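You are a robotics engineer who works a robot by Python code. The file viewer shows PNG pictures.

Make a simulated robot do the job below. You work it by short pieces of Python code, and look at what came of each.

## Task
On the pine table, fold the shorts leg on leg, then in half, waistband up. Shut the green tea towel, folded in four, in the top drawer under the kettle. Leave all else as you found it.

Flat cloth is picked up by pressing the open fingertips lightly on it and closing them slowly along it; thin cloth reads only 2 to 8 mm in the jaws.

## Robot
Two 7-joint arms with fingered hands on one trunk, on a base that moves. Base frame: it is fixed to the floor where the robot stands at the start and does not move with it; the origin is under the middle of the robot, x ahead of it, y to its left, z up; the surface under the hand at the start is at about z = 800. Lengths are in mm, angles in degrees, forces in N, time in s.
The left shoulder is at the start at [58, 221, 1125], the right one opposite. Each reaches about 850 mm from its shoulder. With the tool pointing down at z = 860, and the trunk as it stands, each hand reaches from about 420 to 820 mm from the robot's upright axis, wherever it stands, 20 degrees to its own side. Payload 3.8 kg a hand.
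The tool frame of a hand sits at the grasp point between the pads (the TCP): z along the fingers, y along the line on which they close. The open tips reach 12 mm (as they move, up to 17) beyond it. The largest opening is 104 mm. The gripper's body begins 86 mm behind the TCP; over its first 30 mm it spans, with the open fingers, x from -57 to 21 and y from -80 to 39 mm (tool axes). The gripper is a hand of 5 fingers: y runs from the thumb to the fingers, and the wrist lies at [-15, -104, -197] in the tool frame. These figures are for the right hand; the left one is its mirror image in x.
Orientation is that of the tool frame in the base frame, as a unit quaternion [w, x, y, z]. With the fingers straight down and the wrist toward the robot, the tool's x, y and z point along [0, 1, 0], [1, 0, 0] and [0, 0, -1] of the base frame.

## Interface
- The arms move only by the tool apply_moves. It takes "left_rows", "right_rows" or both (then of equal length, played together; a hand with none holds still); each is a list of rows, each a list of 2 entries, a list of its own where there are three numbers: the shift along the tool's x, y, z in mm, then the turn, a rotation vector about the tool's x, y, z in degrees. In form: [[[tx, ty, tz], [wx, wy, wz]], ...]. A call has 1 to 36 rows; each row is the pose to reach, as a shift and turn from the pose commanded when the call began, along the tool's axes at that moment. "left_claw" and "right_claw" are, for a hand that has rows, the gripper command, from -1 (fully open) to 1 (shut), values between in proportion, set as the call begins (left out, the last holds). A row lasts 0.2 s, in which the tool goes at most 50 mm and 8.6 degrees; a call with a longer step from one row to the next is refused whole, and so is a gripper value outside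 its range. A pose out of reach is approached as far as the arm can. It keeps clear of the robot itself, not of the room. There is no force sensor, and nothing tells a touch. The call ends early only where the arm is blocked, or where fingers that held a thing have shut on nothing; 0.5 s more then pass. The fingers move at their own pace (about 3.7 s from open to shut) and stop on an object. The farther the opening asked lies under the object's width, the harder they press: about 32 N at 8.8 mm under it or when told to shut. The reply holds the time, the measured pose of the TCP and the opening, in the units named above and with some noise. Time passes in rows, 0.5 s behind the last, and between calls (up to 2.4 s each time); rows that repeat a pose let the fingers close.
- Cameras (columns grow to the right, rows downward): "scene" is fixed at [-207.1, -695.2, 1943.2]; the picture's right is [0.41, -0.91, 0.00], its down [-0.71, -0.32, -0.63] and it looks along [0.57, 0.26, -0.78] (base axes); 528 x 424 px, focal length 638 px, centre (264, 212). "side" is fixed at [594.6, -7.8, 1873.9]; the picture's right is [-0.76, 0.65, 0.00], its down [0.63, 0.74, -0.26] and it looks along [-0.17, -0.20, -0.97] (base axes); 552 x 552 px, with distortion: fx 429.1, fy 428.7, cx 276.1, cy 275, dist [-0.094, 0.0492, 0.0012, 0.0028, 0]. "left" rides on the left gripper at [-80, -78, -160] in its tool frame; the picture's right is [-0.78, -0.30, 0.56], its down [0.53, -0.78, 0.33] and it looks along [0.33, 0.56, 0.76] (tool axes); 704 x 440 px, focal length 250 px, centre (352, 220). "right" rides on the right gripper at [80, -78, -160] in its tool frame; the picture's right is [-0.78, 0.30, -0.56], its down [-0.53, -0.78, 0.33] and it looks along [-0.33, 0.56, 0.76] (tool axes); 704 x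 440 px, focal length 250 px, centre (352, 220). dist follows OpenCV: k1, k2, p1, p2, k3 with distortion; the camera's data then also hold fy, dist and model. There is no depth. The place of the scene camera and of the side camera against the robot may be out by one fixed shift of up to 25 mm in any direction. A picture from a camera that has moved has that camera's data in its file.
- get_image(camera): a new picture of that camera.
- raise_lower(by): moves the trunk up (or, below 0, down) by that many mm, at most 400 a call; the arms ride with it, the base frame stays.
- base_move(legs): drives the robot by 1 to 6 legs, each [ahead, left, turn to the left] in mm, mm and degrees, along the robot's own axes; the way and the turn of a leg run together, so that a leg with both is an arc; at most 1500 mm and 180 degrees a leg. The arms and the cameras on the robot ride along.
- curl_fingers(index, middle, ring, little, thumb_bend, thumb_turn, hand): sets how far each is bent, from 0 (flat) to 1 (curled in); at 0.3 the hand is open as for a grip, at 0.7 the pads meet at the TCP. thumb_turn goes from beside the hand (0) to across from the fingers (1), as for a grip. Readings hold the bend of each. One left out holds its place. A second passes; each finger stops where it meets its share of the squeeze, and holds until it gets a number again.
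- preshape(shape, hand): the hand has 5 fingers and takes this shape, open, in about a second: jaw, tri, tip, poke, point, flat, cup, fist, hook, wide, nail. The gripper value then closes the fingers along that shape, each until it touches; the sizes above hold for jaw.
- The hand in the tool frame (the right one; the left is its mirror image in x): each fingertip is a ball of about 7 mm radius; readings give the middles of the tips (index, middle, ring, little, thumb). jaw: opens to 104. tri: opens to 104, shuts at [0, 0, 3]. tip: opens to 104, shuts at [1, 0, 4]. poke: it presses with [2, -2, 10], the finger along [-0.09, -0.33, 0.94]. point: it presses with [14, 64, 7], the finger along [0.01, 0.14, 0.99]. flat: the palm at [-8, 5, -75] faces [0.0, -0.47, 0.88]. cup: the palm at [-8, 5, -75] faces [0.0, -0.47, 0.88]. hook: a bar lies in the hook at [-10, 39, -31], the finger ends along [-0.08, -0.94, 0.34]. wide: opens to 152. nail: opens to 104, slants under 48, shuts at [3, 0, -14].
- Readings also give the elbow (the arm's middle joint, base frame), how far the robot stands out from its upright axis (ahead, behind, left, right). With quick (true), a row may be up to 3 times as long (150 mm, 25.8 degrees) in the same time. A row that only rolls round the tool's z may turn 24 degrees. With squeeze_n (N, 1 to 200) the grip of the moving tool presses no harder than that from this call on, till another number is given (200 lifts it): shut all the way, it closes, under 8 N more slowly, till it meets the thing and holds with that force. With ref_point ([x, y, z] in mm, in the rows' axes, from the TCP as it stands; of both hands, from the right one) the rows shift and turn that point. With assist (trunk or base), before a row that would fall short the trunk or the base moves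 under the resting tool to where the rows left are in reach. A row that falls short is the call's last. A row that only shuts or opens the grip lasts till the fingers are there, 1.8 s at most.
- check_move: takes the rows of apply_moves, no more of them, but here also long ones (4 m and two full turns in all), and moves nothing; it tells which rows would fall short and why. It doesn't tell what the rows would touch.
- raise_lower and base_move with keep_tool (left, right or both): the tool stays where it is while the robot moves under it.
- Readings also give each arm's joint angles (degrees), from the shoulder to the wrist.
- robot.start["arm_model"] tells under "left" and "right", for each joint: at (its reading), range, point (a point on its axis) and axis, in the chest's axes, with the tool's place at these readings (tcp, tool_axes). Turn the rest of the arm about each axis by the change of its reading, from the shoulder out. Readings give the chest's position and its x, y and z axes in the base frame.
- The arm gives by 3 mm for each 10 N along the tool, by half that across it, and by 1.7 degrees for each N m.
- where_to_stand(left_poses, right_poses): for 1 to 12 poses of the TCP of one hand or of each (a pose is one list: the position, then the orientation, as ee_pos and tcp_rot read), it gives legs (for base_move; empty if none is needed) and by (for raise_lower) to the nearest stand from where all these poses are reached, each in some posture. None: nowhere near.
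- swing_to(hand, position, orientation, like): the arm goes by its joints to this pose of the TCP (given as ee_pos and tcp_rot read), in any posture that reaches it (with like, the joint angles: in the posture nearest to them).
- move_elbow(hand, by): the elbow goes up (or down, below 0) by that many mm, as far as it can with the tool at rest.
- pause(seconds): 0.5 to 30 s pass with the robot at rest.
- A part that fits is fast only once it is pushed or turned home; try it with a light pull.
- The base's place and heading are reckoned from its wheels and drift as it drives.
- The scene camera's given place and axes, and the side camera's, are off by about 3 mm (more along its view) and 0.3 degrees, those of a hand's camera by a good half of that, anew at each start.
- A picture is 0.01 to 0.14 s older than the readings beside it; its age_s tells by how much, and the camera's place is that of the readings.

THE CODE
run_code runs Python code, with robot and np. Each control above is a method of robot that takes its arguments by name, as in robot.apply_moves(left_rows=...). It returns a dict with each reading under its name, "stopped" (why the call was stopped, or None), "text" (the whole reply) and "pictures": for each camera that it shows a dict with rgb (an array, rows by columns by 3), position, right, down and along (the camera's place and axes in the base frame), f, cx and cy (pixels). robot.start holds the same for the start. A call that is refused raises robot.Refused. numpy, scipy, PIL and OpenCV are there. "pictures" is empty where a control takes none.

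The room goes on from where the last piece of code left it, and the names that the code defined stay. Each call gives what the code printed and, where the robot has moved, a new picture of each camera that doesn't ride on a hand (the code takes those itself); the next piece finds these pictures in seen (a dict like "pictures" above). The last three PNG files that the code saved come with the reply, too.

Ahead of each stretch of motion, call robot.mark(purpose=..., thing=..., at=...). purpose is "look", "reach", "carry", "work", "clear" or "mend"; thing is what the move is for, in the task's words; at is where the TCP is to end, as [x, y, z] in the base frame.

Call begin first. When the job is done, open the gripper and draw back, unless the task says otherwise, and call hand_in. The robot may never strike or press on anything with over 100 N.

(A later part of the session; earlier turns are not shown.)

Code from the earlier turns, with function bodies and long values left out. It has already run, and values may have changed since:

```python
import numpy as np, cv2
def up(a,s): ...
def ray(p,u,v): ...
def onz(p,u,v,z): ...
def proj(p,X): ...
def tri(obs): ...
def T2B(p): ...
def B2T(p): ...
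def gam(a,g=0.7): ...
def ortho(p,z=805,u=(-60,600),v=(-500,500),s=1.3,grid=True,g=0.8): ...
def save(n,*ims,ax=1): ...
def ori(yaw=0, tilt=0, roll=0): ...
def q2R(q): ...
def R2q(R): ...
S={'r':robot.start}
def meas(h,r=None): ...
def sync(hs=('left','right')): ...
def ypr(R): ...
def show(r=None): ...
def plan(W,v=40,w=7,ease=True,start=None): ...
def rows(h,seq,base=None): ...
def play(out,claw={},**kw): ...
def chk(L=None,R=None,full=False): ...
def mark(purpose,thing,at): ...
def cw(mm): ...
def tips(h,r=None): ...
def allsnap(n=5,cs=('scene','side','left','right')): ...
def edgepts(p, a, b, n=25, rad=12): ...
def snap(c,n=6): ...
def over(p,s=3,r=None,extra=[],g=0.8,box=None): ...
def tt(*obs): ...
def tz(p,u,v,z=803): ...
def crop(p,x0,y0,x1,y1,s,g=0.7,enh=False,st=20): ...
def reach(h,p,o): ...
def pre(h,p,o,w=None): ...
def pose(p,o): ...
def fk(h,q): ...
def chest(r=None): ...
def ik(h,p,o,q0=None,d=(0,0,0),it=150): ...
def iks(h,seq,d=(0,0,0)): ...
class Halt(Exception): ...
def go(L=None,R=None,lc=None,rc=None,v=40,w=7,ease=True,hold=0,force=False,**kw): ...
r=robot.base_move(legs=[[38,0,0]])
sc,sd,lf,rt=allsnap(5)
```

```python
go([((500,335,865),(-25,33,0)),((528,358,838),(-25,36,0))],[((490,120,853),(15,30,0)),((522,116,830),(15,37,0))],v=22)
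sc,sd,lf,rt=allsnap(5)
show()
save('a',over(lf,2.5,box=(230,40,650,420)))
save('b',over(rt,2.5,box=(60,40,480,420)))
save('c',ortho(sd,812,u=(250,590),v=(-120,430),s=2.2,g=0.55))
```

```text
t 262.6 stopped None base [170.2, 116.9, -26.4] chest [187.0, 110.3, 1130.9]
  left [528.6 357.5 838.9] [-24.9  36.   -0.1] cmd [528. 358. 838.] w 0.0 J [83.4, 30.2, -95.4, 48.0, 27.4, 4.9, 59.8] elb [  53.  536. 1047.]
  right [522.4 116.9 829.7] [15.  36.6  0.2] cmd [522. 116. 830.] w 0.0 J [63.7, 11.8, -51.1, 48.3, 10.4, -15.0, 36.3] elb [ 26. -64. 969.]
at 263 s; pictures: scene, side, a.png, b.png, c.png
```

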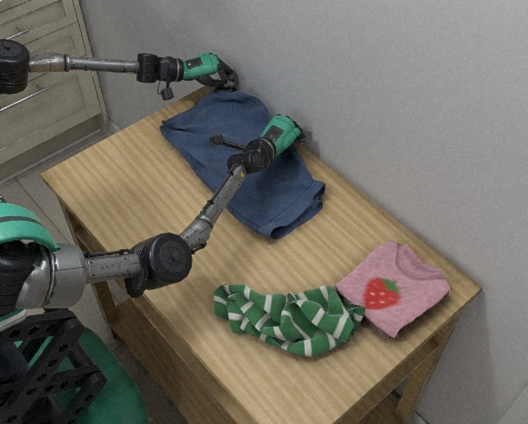

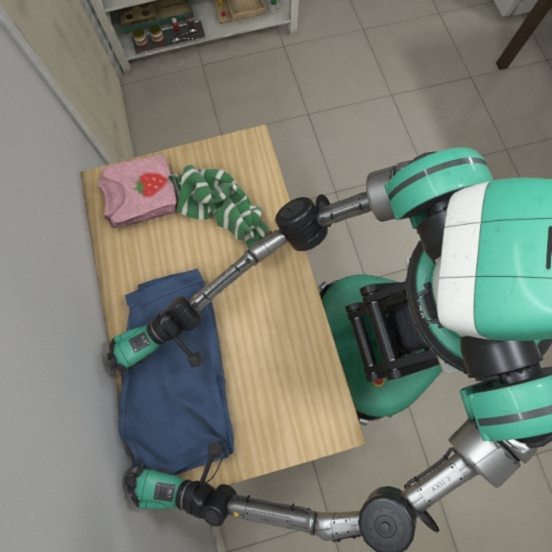

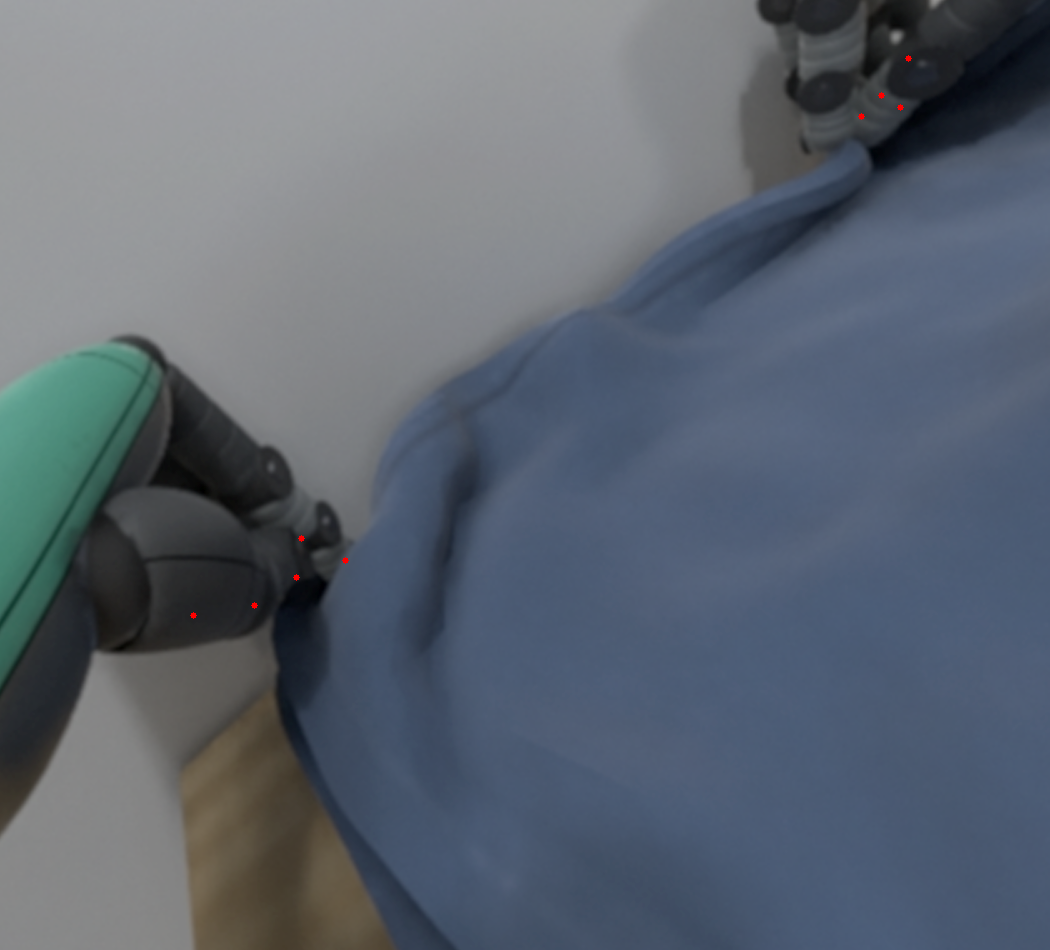

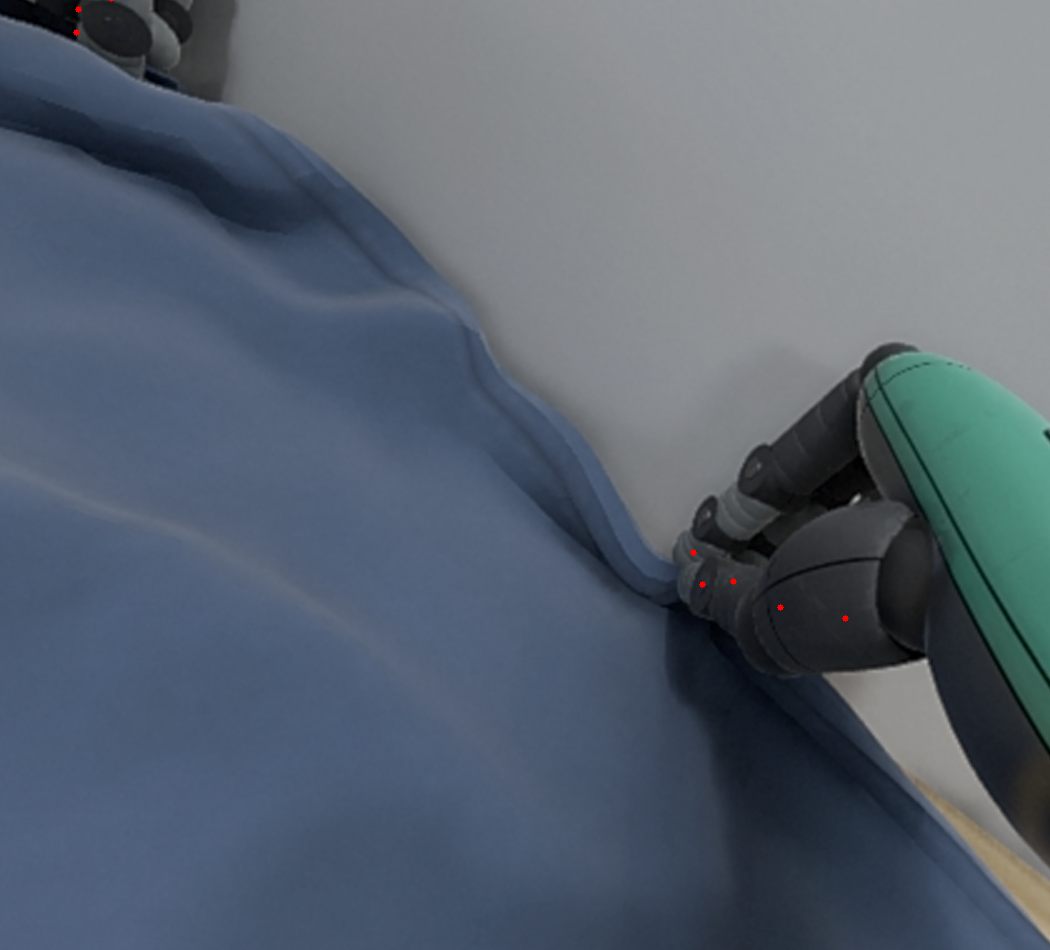

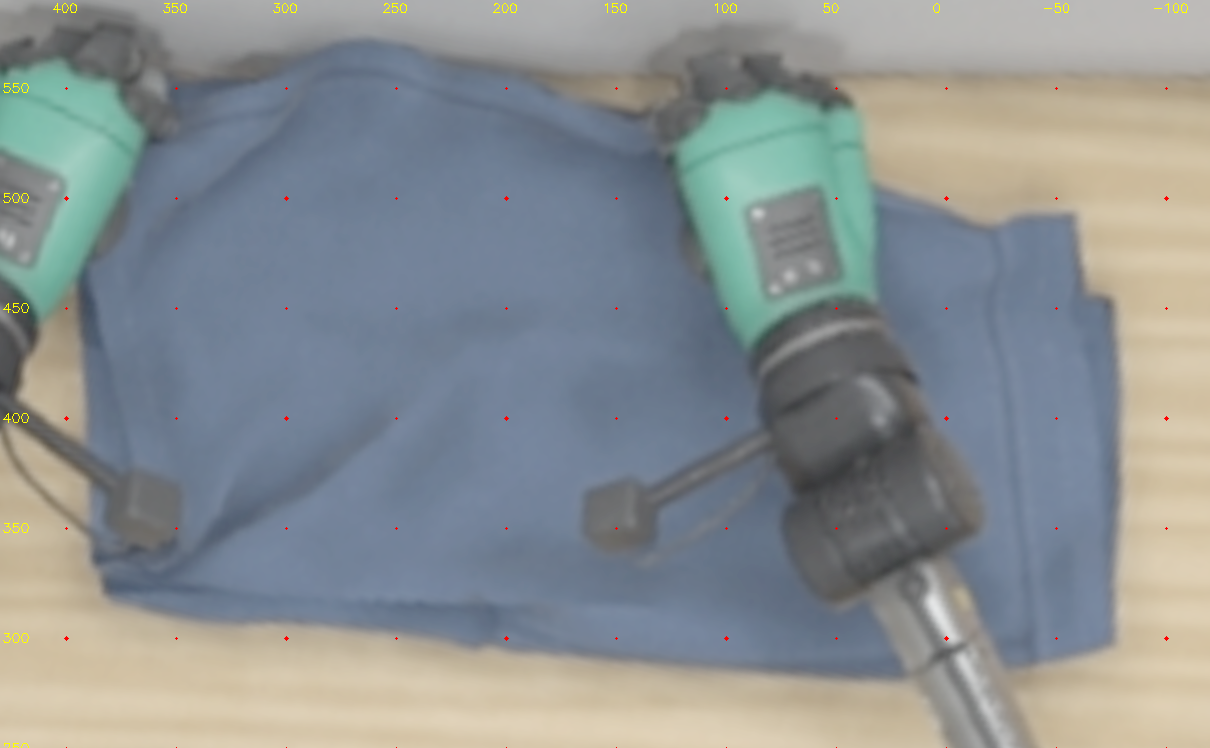

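```python
mark('clear','shorts',(470,350,930))
go([((526,358,842),(-25,34,0))],[((521,116,835),(15,35,0))],lc=cw(26),rc=cw(26),v=2,ease=False,hold=2)
go([((524,358,875),(-25,32,0)),((470,365,935),(-35,25,0))],[((520,114,868),(15,33,0)),((455,60,935),(30,25,0))],v=30)
sc,sd,lf,rt=allsnap(5)
show()
save('a',lf['rgb'],rt['rgb'],ax=0)
save('c',ortho(sd,812,u=(250,590),v=(-120,430),s=2.2,g=0.55))
```

```text
t 266.1 stopped None base [170.1, 116.9, -26.4] chest [187.3, 110.3, 1131.0]
  left [470.2 365.2 934.5] [-35.   24.9  -0. ] cmd [470. 365. 935.] w 26.5 J [122.0, 33.4, -141.8, 69.0, 23.6, 13.3, 94.3] elb [  41.  560. 1200.]
  right [454.7  60.5 934.5] [29.9 25.   0. ] cmd [455.  60. 935.] w 25.7 J [79.1, 37.7, -66.8, 74.2, 70.7, -33.2, 1.1] elb [  11. -184. 1049.]
at 266 s; pictures: scene, side, a.png, c.png
```

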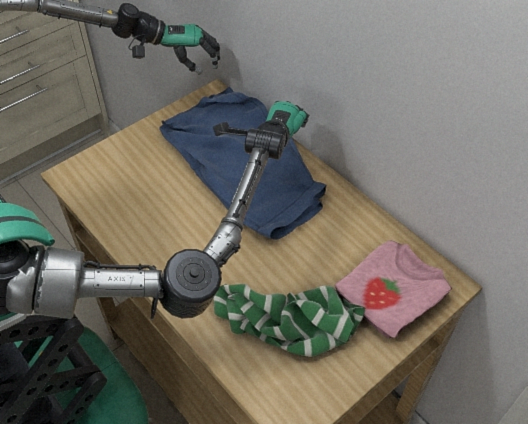

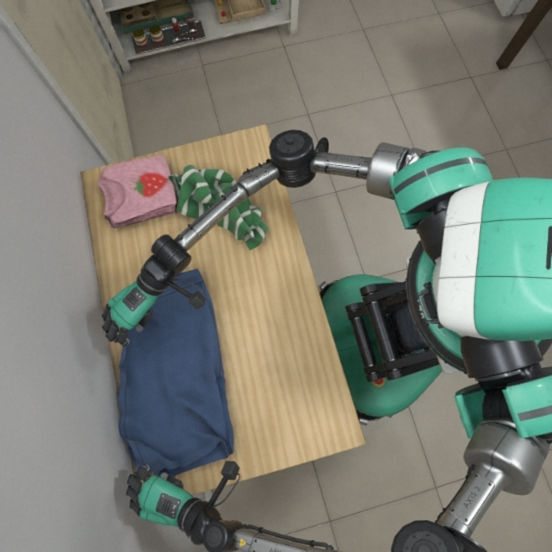

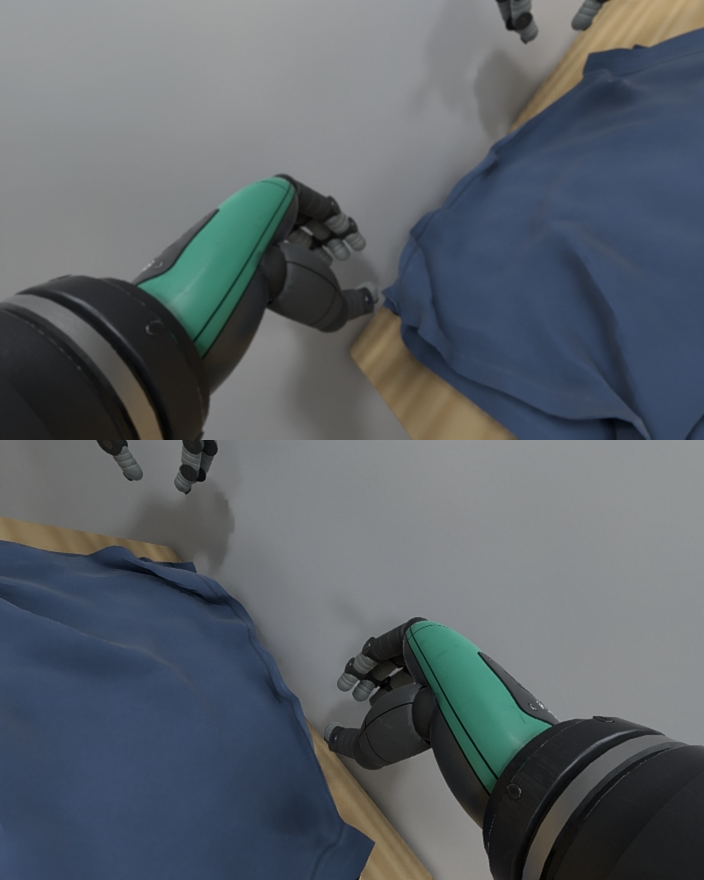

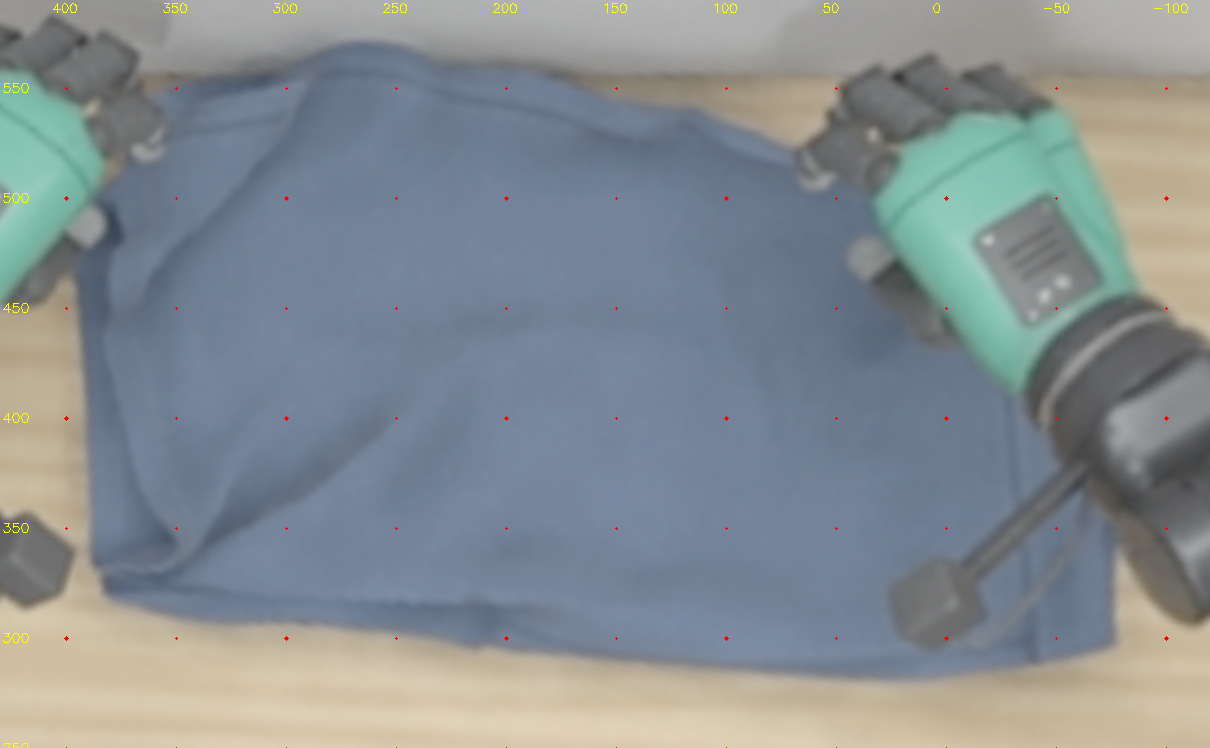

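```python
print(B2T(np.array([*S['r']['base'][:2],0])) if 'base' in S['r'] else list(S['r'].keys()))
for d in [(-3,-117,0),(-3,-160,0)]:
    print(d)
    print(ik('left',(310,-58,816),(-30,10,0),d=d))
    print(ik('right',(437,-66,816),(45,8,0),d=d))
    print(ik('right',(437,-66,816),(55,8,0),d=d))
for d in [(-3,130,0),(-3,180,0)]:
    print(d)
    print(ik('left',(325,368,835),(-20,10,-55),d=d))
    print(ik('right',(465,368,835),(30,15,0),d=d))
    print(ik('right',(465,368,835),(35,15,-20),d=d))
print(S['r']['text'])
```

```text
['stopped', 'text', 't', 'left_ee_pos', 'left_tcp_rot', 'left_grip_width', 'left_shape', 'left_bend', 'left_fingertips', 'left_joint angles', 'left_elbow', 'right_ee_pos', 'right_tcp_rot', 'right_grip_width', 'right_shape', 'right_bend', 'right_fingertips', 'right_joint angles', 'right_elbow', "left joints allow a turn about the tool's z of", "right joints allow a turn about the tool's z of", 'trunk travel left (down, up)', 'robot x, y, heading', 'stands out', 'chest position', 'chest axes', 'pictures']
(-3, -117, 0)
(array([ 74.,  10., -79.,  80.,  30., -56.,  49.]), 0.0, 0.0, array([  57.,  320., 1001.]))
(array([ 72.,  21., -51.,  47.,  79., -53., -39.]), 0.0, 0.0, array([  32., -229., 1011.]))
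(array([ 75.,  15., -45.,  32.,  83., -61., -59.]), 0.0, 0.0, array([  47., -200., 1026.]))
(-3, -160, 0)
(array([ 73.,  18., -79.,  87.,  31., -55.,  48.]), 0.0, 0.0, array([  51.,  318., 1000.]))
(array([ 73.,  18., -55.,  47.,  77., -51., -34.]), 0.0, 0.0, array([  38., -255., 1012.]))
(array([ 76.,  12., -48.,  34.,  83., -58., -54.]), 0.0, 0.0, array([  49., -228., 1025.]))
(-3, 130, 0)
(array([  88.,   43., -109.,   77.,    9.,   25.,  127.]), 0.0, 0.0, array([  23.,  723., 1070.]))
(array([ 79.,   2., -69.,  41.,  56., -35.,   7.]), 0.0, 0.0, array([  56.,  118., 1031.]))
(array([ 77.,   1., -73.,  48.,  28., -40.,  20.]), 0.0, 0.0, array([  52.,  125., 1023.]))
(-3, 180, 0)
(array([  90.,   37., -111.,   77.,   16.,   20.,  123.]), 0.0, 0.0, array([  41.,  747., 1071.]))
(array([ 76.,  10., -66.,  49.,  57., -37.,   3.]), 0.0, 0.0, array([  50.,  127., 1020.]))
(array([ 75.,  10., -69.,  56.,  29., -41.,  17.]), 0.0, 0.0, array([  47.,  131., 1012.]))
t: 266.1
left_ee_pos: [911.3, -43.7, 934.5]
left_tcp_rot: [0.208, 0.943, 0.255, 0.056]
left_grip_width: 26.5
left_shape: jaw
left_bend: [0.6, 0.6, 0.6, 0.6, 0.59, 1.0]
left_fingertips: [[-6.1, 19.6, 4.5], [10.7, 19.7, 3.7], [26.9, 21.3, -0.4], [42.1, 23.7, -12.1], [0.2, -20.1, 2.7]]
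left_joint angles: [122.0, 33.4, -141.8, 69.0, 23.6, 13.3, 94.3]
left_elbow: [602.9, 313.0, 1200.1]
right_ee_pos: [769.9, -314.0, 934.5]
right_tcp_rot: [0.146, 0.658, 0.721, 0.16]
right_grip_width: 25.7
right_shape: jaw
right_bend: [0.6, 0.6, 0.6, 0.6, 0.6, 1.0]
right_fingertips: [[5.8, 20.9, 4.3], [-11.0, 20.0, 3.6], [-27.4, 20.4, 1.0], [-43.0, 21.9, -12.5], [0.9, -20.3, 3.5]]
right_joint angles: [79.1, 37.7, -66.8, 74.2, 70.7, -33.2, 1.1]
right_elbow: [265.0, -351.1, 1048.8]
left joints allow a turn about the tool's z of: [40.0, -130.0]
right joints allow a turn about the tool's z of: [130.0, 0.0]
trunk travel left (down, up): [-205.0, 252.0]
robot x, y, heading: [170.1, 116.9, -26.4]
stands out: [780.0, 380.0, 440.0, 450.0]
chest position: [187.3, 110.3, 1131.0]
chest axes: [[0.883, -0.4389, -0.1664], [0.445, 0.8955, -0.0001], [0.149, -0.074, 0.9861]]
at 266 s; pictures: none, as the robot has not moved
```

```python
mark('reach','waistband of the shorts',(310,-58,880))
r=robot.base_move(legs=[[-4,-140,0]]); S['r']=r; sync(); show()
go([((370,60,930),(-32,17,0)),((312,-55,875),(-30,10,0))],[((445,-75,915),(38,16,0)),((436,-68,875),(47,8,0))],lc=cw(56),rc=cw(60),v=40)
sc,sd,lf,rt=allsnap(5)
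show()
save('a',over(lf,3,box=(250,100,600,440)))
save('b',over(rt,3,box=(100,100,450,440)))
save('c',ortho(sd,808,u=(220,590),v=(-200,430),s=2,g=0.55))
```

```text
t 268.1 stopped None base [104.3, -2.1, -26.5] chest [122.1, -11.1, 1130.8]
  left [461.  228.7 935. ] [-34.8  24.9  -0.1] cmd [461.  228.7 935. ] w 26.5 J [122.1, 33.4, -141.9, 69.1, 23.7, 13.3, 94.3] elb [  32.  423. 1200.]
  right [446.7 -75.5 934.5] [30.1 24.9  0.1] cmd [446.7 -75.5 934.5] w 25.7 J [79.1, 37.6, -66.7, 74.1, 70.8, -33.3, 1.0] elb [   4. -322. 1049.]
t 270.8 stopped None base [104.3, -2.0, -26.5] chest [121.5, -11.7, 1130.1]
  left [311.2 -55.2 875.2] [-30.   10.1   0.3] cmd [312. -55. 875.] w 54.3 J [122.0, 4.2, -129.8, 86.2, 59.7, -30.4, 82.9] elb [  63.  275. 1217.]
  right [435.1 -68.1 875.5] [46.9  8.1 -0.1] cmd [436. -68. 875.] w 58.9 J [82.6, 24.1, -65.8, 49.4, 91.0, -53.1, -34.7] elb [  39. -261. 1054.]
at 271 s; pictures: scene, side, a.png, b.png, c.png
```

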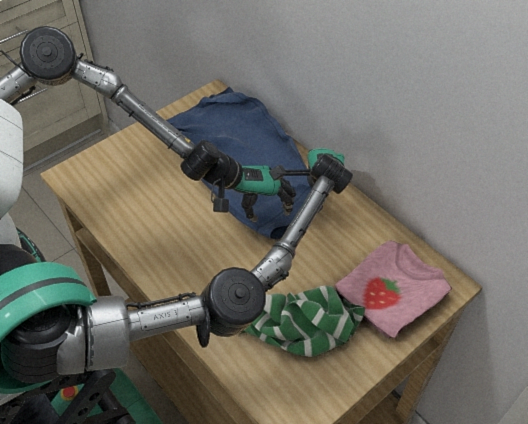

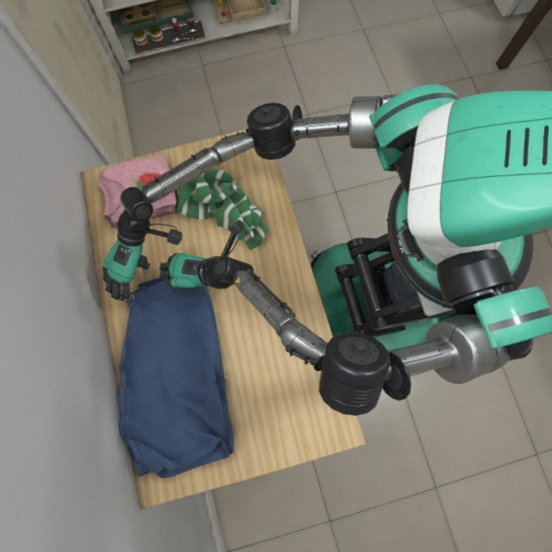

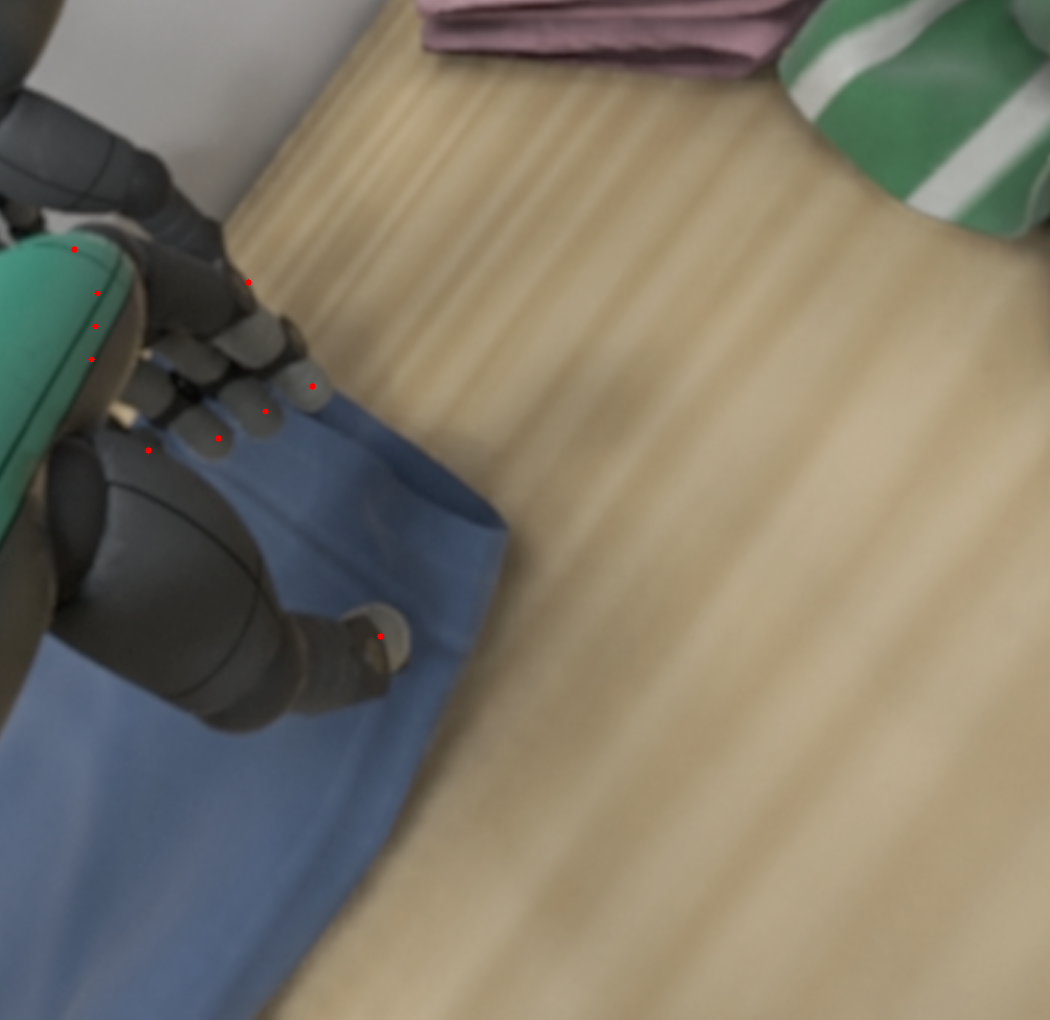

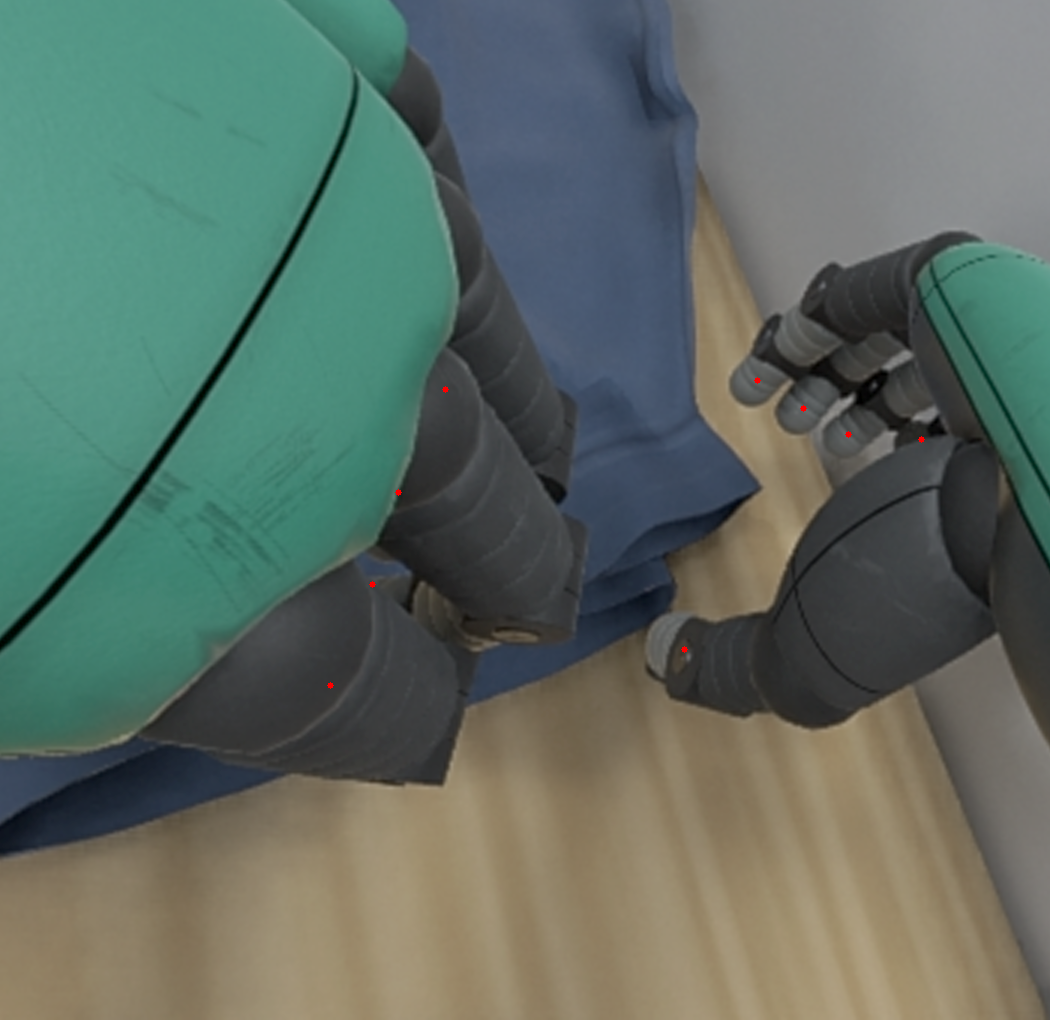

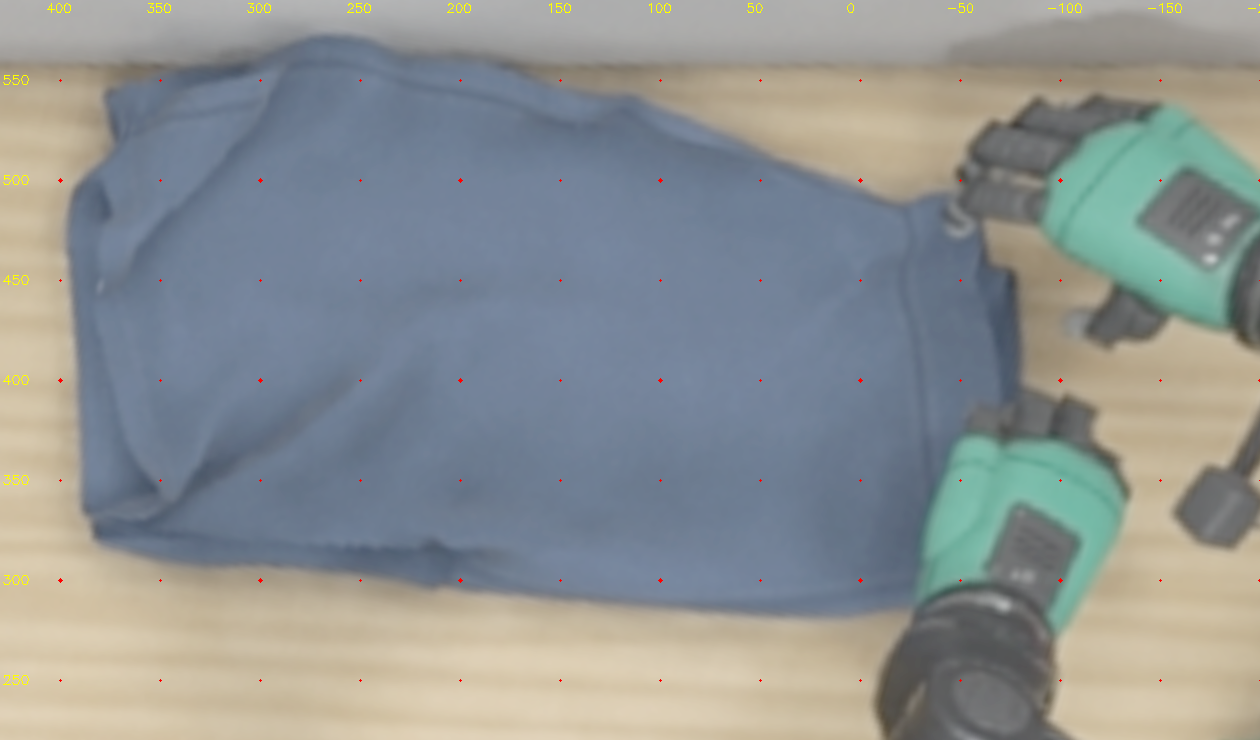

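```python
for n,p,uv in [('nearcorner',lf,(418.3,275.7)),('near edge',lf,(405,318)),('near edge2',lf,(380,380)),('lowfar',rt,(325,303)),('lowfar2',rt,(322,285)),('topfar',rt,(354,262.7)),('lowedge',rt,(300,316)),('lowedge2',rt,(260,334)),('topedge',rt,(298,290))]:
    print(n,[tz(p,*uv,z).round(0) for z in (802,810,820)])
save('a',crop(rt,250,220,390,350,7,0.55,True,10))
save('b',crop(lf,330,210,450,340,7,0.55,True,10))
print(np.array([B2T(t) for t in tips('left')]).round(0),np.array([B2T(t) for t in tips('right')]).round(0))
print(B2T(np.array(rt['position'])))
```

```text
nearcorner [array([308., -76., 802.]), array([303., -76., 810.]), array([297., -76., 820.])]
near edge [array([295., -38., 802.]), array([291., -39., 810.]), array([286., -41., 820.])]
near edge2 [array([282.,  16., 802.]), array([279.,  13., 810.]), array([274.,   9., 820.])]
lowfar [array([454., -88., 802.]), array([449., -88., 810.]), array([442., -88., 820.])]
lowfar2 [array([458., -70., 802.]), array([453., -71., 810.]), array([446., -71., 820.])]
topfar [array([511., -58., 802.]), array([504., -59., 810.]), array([495., -60., 820.])]
lowedge [array([424., -90., 802.]), array([420., -90., 810.]), array([415., -90., 820.])]
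lowedge2 [array([386., -90., 802.]), array([383., -90., 810.]), array([380., -90., 820.])]
topedge [array([431., -67., 802.]), array([426., -68., 810.]), array([421., -69., 820.])]
[[338. -77. 877.]
 [347. -63. 878.]
 [354. -49. 881.]
 [362. -35. 893.]
 [281. -38. 867.]] [[456. -37. 877.]
 [469. -49. 877.]
 [480. -60. 880.]
 [492. -69. 894.]
 [410. -96. 867.]]
[ 307.75473481  -86.62489944 1023.3       ]
at 271 s; pictures: a.png, b.png
```

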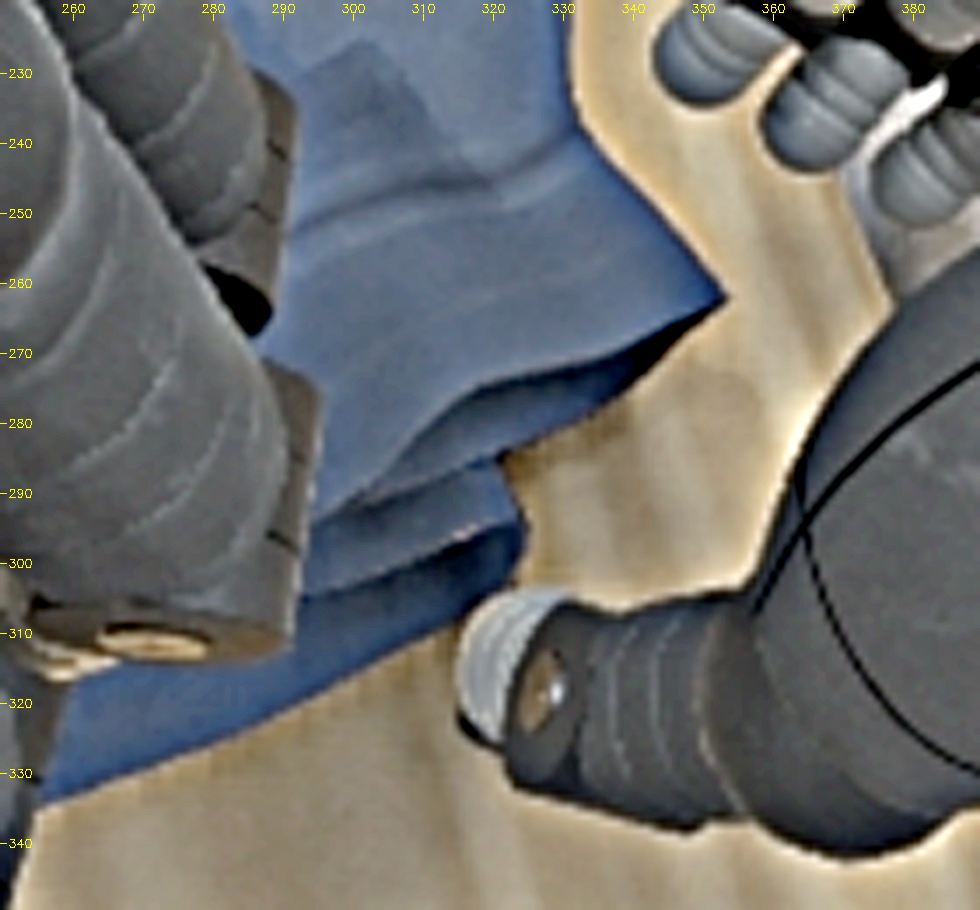

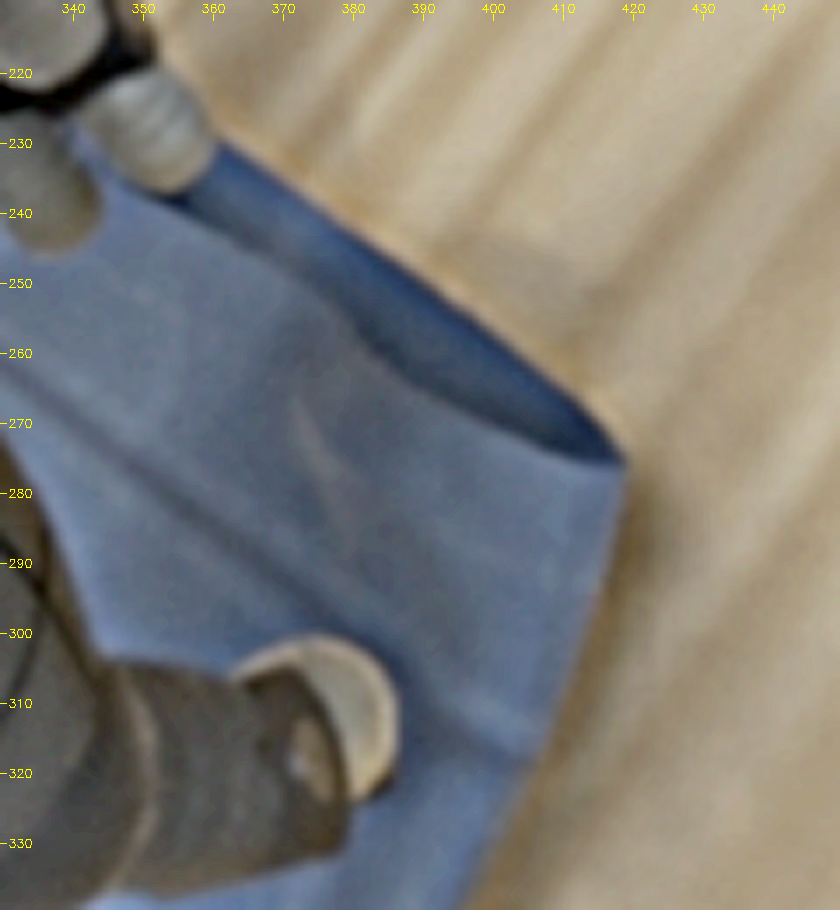

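```python
go([((308,-53,822),(-27,12,0))],[((437,-72,823.5),(47,14,0))],v=22)
lfa=snap('left'); rta=snap('right')
go([((313,-55,816),(-27,12,0))],[((447,-59,816),(47,14,0))],lc=1,rc=1,v=1.9,ease=False,hold=1)
sc,sd,lf,rt=allsnap(5)
show()
save('a',crop(lfa,290,170,470,340,3,0.6),crop(lf,290,170,470,340,3,0.6))
save('b',crop(rta,230,170,410,340,3,0.6),crop(rt,230,170,410,340,3,0.6))
```

```text
t 274.8 stopped None base [104.4, -2.0, -26.5] chest [121.4, -11.7, 1130.0]
  left [313.  -55.5 817.6] [-27.   12.2   0. ] cmd [313. -55. 816.] w 0.0 J [100.6, 10.8, -113.8, 83.7, 39.4, -42.4, 80.4] elb [  77.  304. 1117.]
  right [445.9 -59.5 817. ] [47.1 14.   0.1] cmd [447. -59. 816.] w 0.0 J [75.6, 20.3, -61.3, 42.1, 95.7, -45.1, -47.4] elb [  35. -242. 1021.]
at 278 s; pictures: scene, side, a.png, b.png
```

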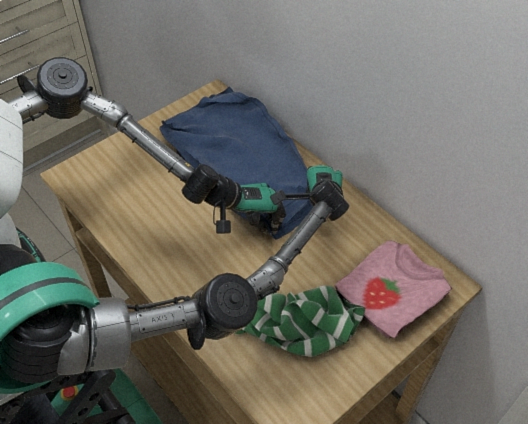

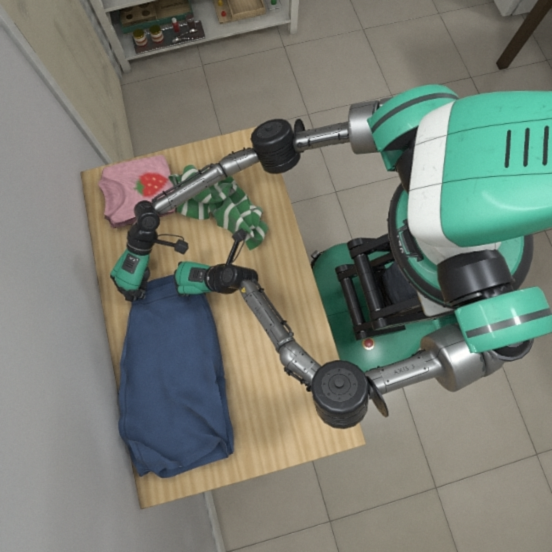

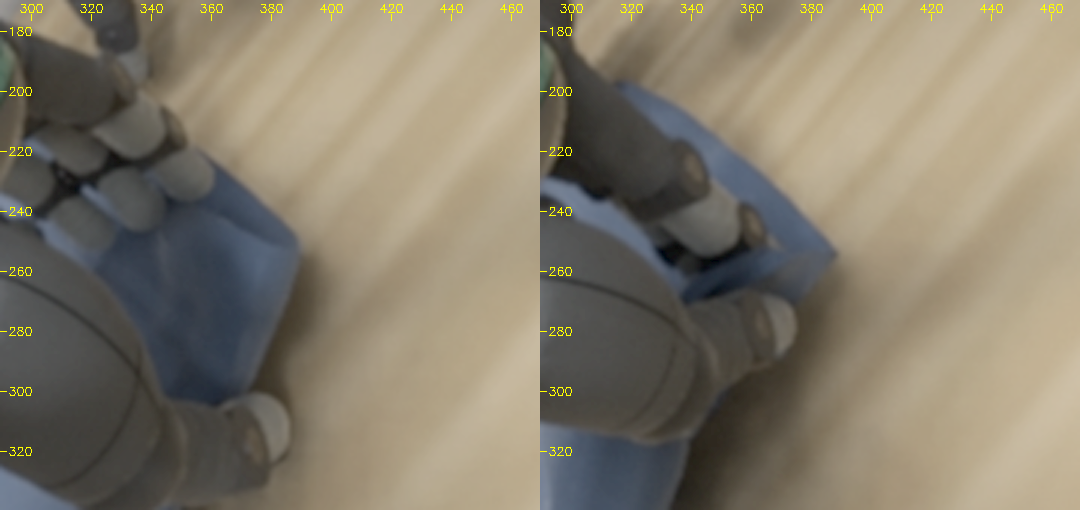

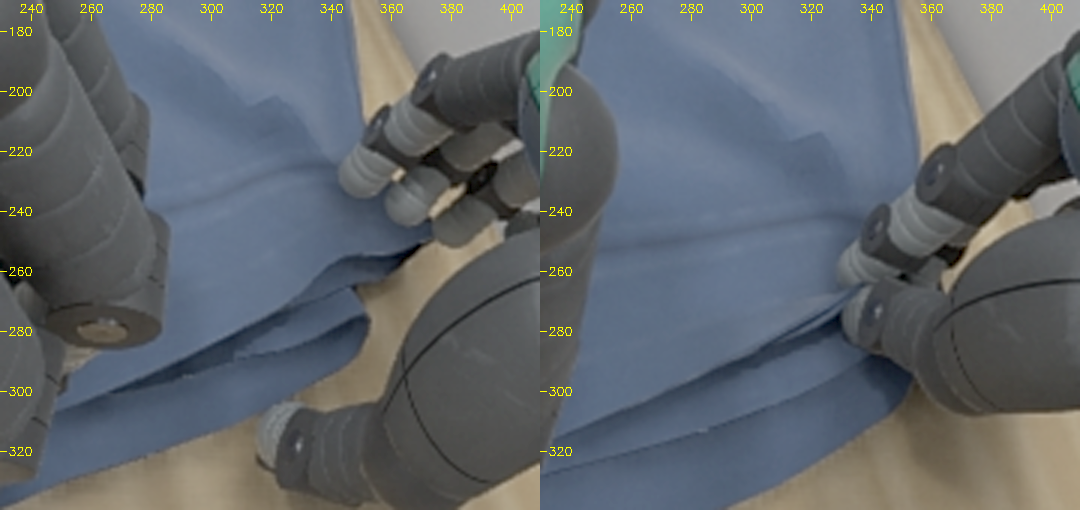

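```python
save('a',crop(rt,220,230,400,380,6,0.55,True,10))
save('b',crop(sc,250,170,360,260,9,0.6,True,10))
print(S['r']['right_fingertips'],S['r']['left_fingertips'],S['r']['right_bend'],S['r']['left_bend'])
print(np.array([B2T(t) for t in tips('right')]).round(1))
for uv in [(300,335),(350,300),(300,304),(330,292),(300,286)]:
    print(uv,[tz(rt,*uv,z).round(0) for z in (800,808)])
```

```text
[[6.3, 3.3, 3.7], [-10.6, 2.1, 4.3], [-27.1, 0.1, -0.6], [-42.6, 1.5, -11.7], [-0.8, -8.7, 4.1]] [[-7.0, 3.1, 4.0], [14.3, 5.1, 4.9], [26.9, 0.1, 1.4], [41.4, 2.2, -13.6], [-0.4, -11.6, 2.9]] [0.7, 0.71, 0.72, 0.72, 0.7, 1.0] [0.69, 0.7, 0.72, 0.72, 0.69, 1.0]
[[444.  -52.2 814.2]
 [455.7 -64.5 813.3]
 [465.7 -78.  817.6]
 [476.2 -89.5 828.6]
 [441.4 -65.5 810.9]]
(300, 335) [array([399., -89., 800.]), array([394., -89., 808.])]
(350, 300) [array([450., -82., 800.]), array([442., -83., 808.])]
(300, 304) [array([406., -71., 800.]), array([401., -72., 808.])]
(330, 292) [array([434., -71., 800.]), array([428., -72., 808.])]
(300, 286) [array([411., -60., 800.]), array([406., -61., 808.])]
at 278 s; pictures: a.png, b.png
```

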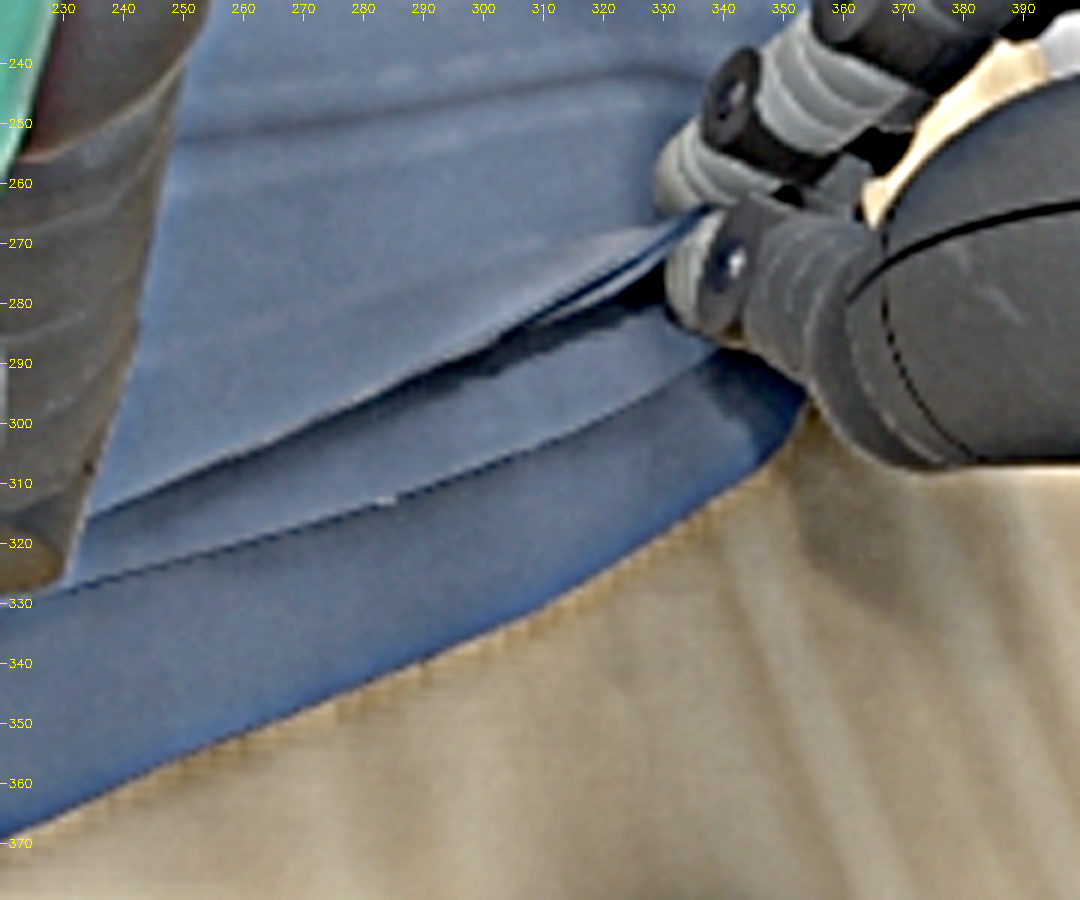

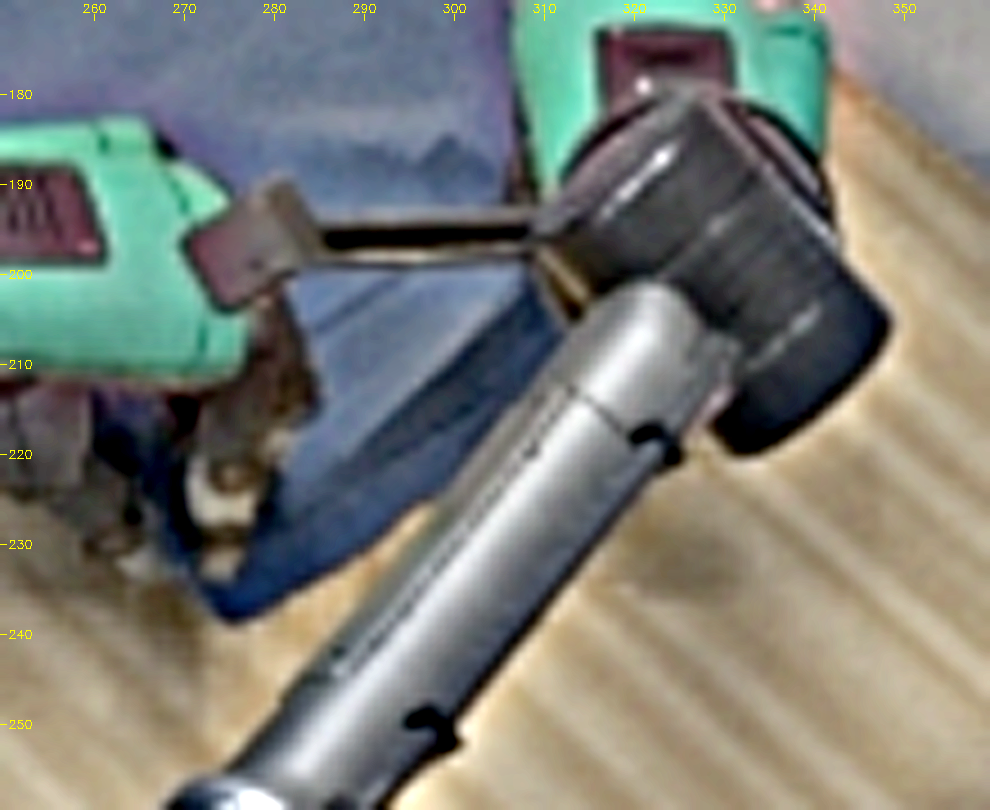

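```python
mark('mend','waistband of the shorts',(410,-100,835))
go([((313,-55,818),(-27,12,0))],[((446,-61,828),(47,16,0))],rc=cw(46),v=3,ease=False,hold=1)
go([((318,-52,880),(-27,25,0))],[((412,-100,838),(55,26,0))],v=22)
sc,sd,lf,rt=allsnap(5)
show()
save('a',over(lf,3,box=(250,120,600,440)))
save('b',over(rt,3,box=(100,100,450,440)))
save('c',crop(sc,230,150,380,280,6,0.6,False,20))
```

```text
t 281.0 stopped None base [104.4, -2.0, -26.5] chest [121.6, -11.6, 1131.5]
  left [317.7 -52.1 880.2] [-27.  25.   0.] cmd [318. -52. 880.] w 0.0 J [101.5, 17.7, -110.1, 94.6, 21.0, -47.2, 91.3] elb [  73.  338. 1125.]
  right [ 412.3 -100.9  838.5] [55.  25.9 -0.3] cmd [ 412. -100.  838.] w 47.6 J [64.9, 31.5, -48.8, 55.0, 108.6, -49.1, -65.6] elb [  -5. -297.  993.]
at 281 s; pictures: scene, side, a.png, b.png, c.png
```

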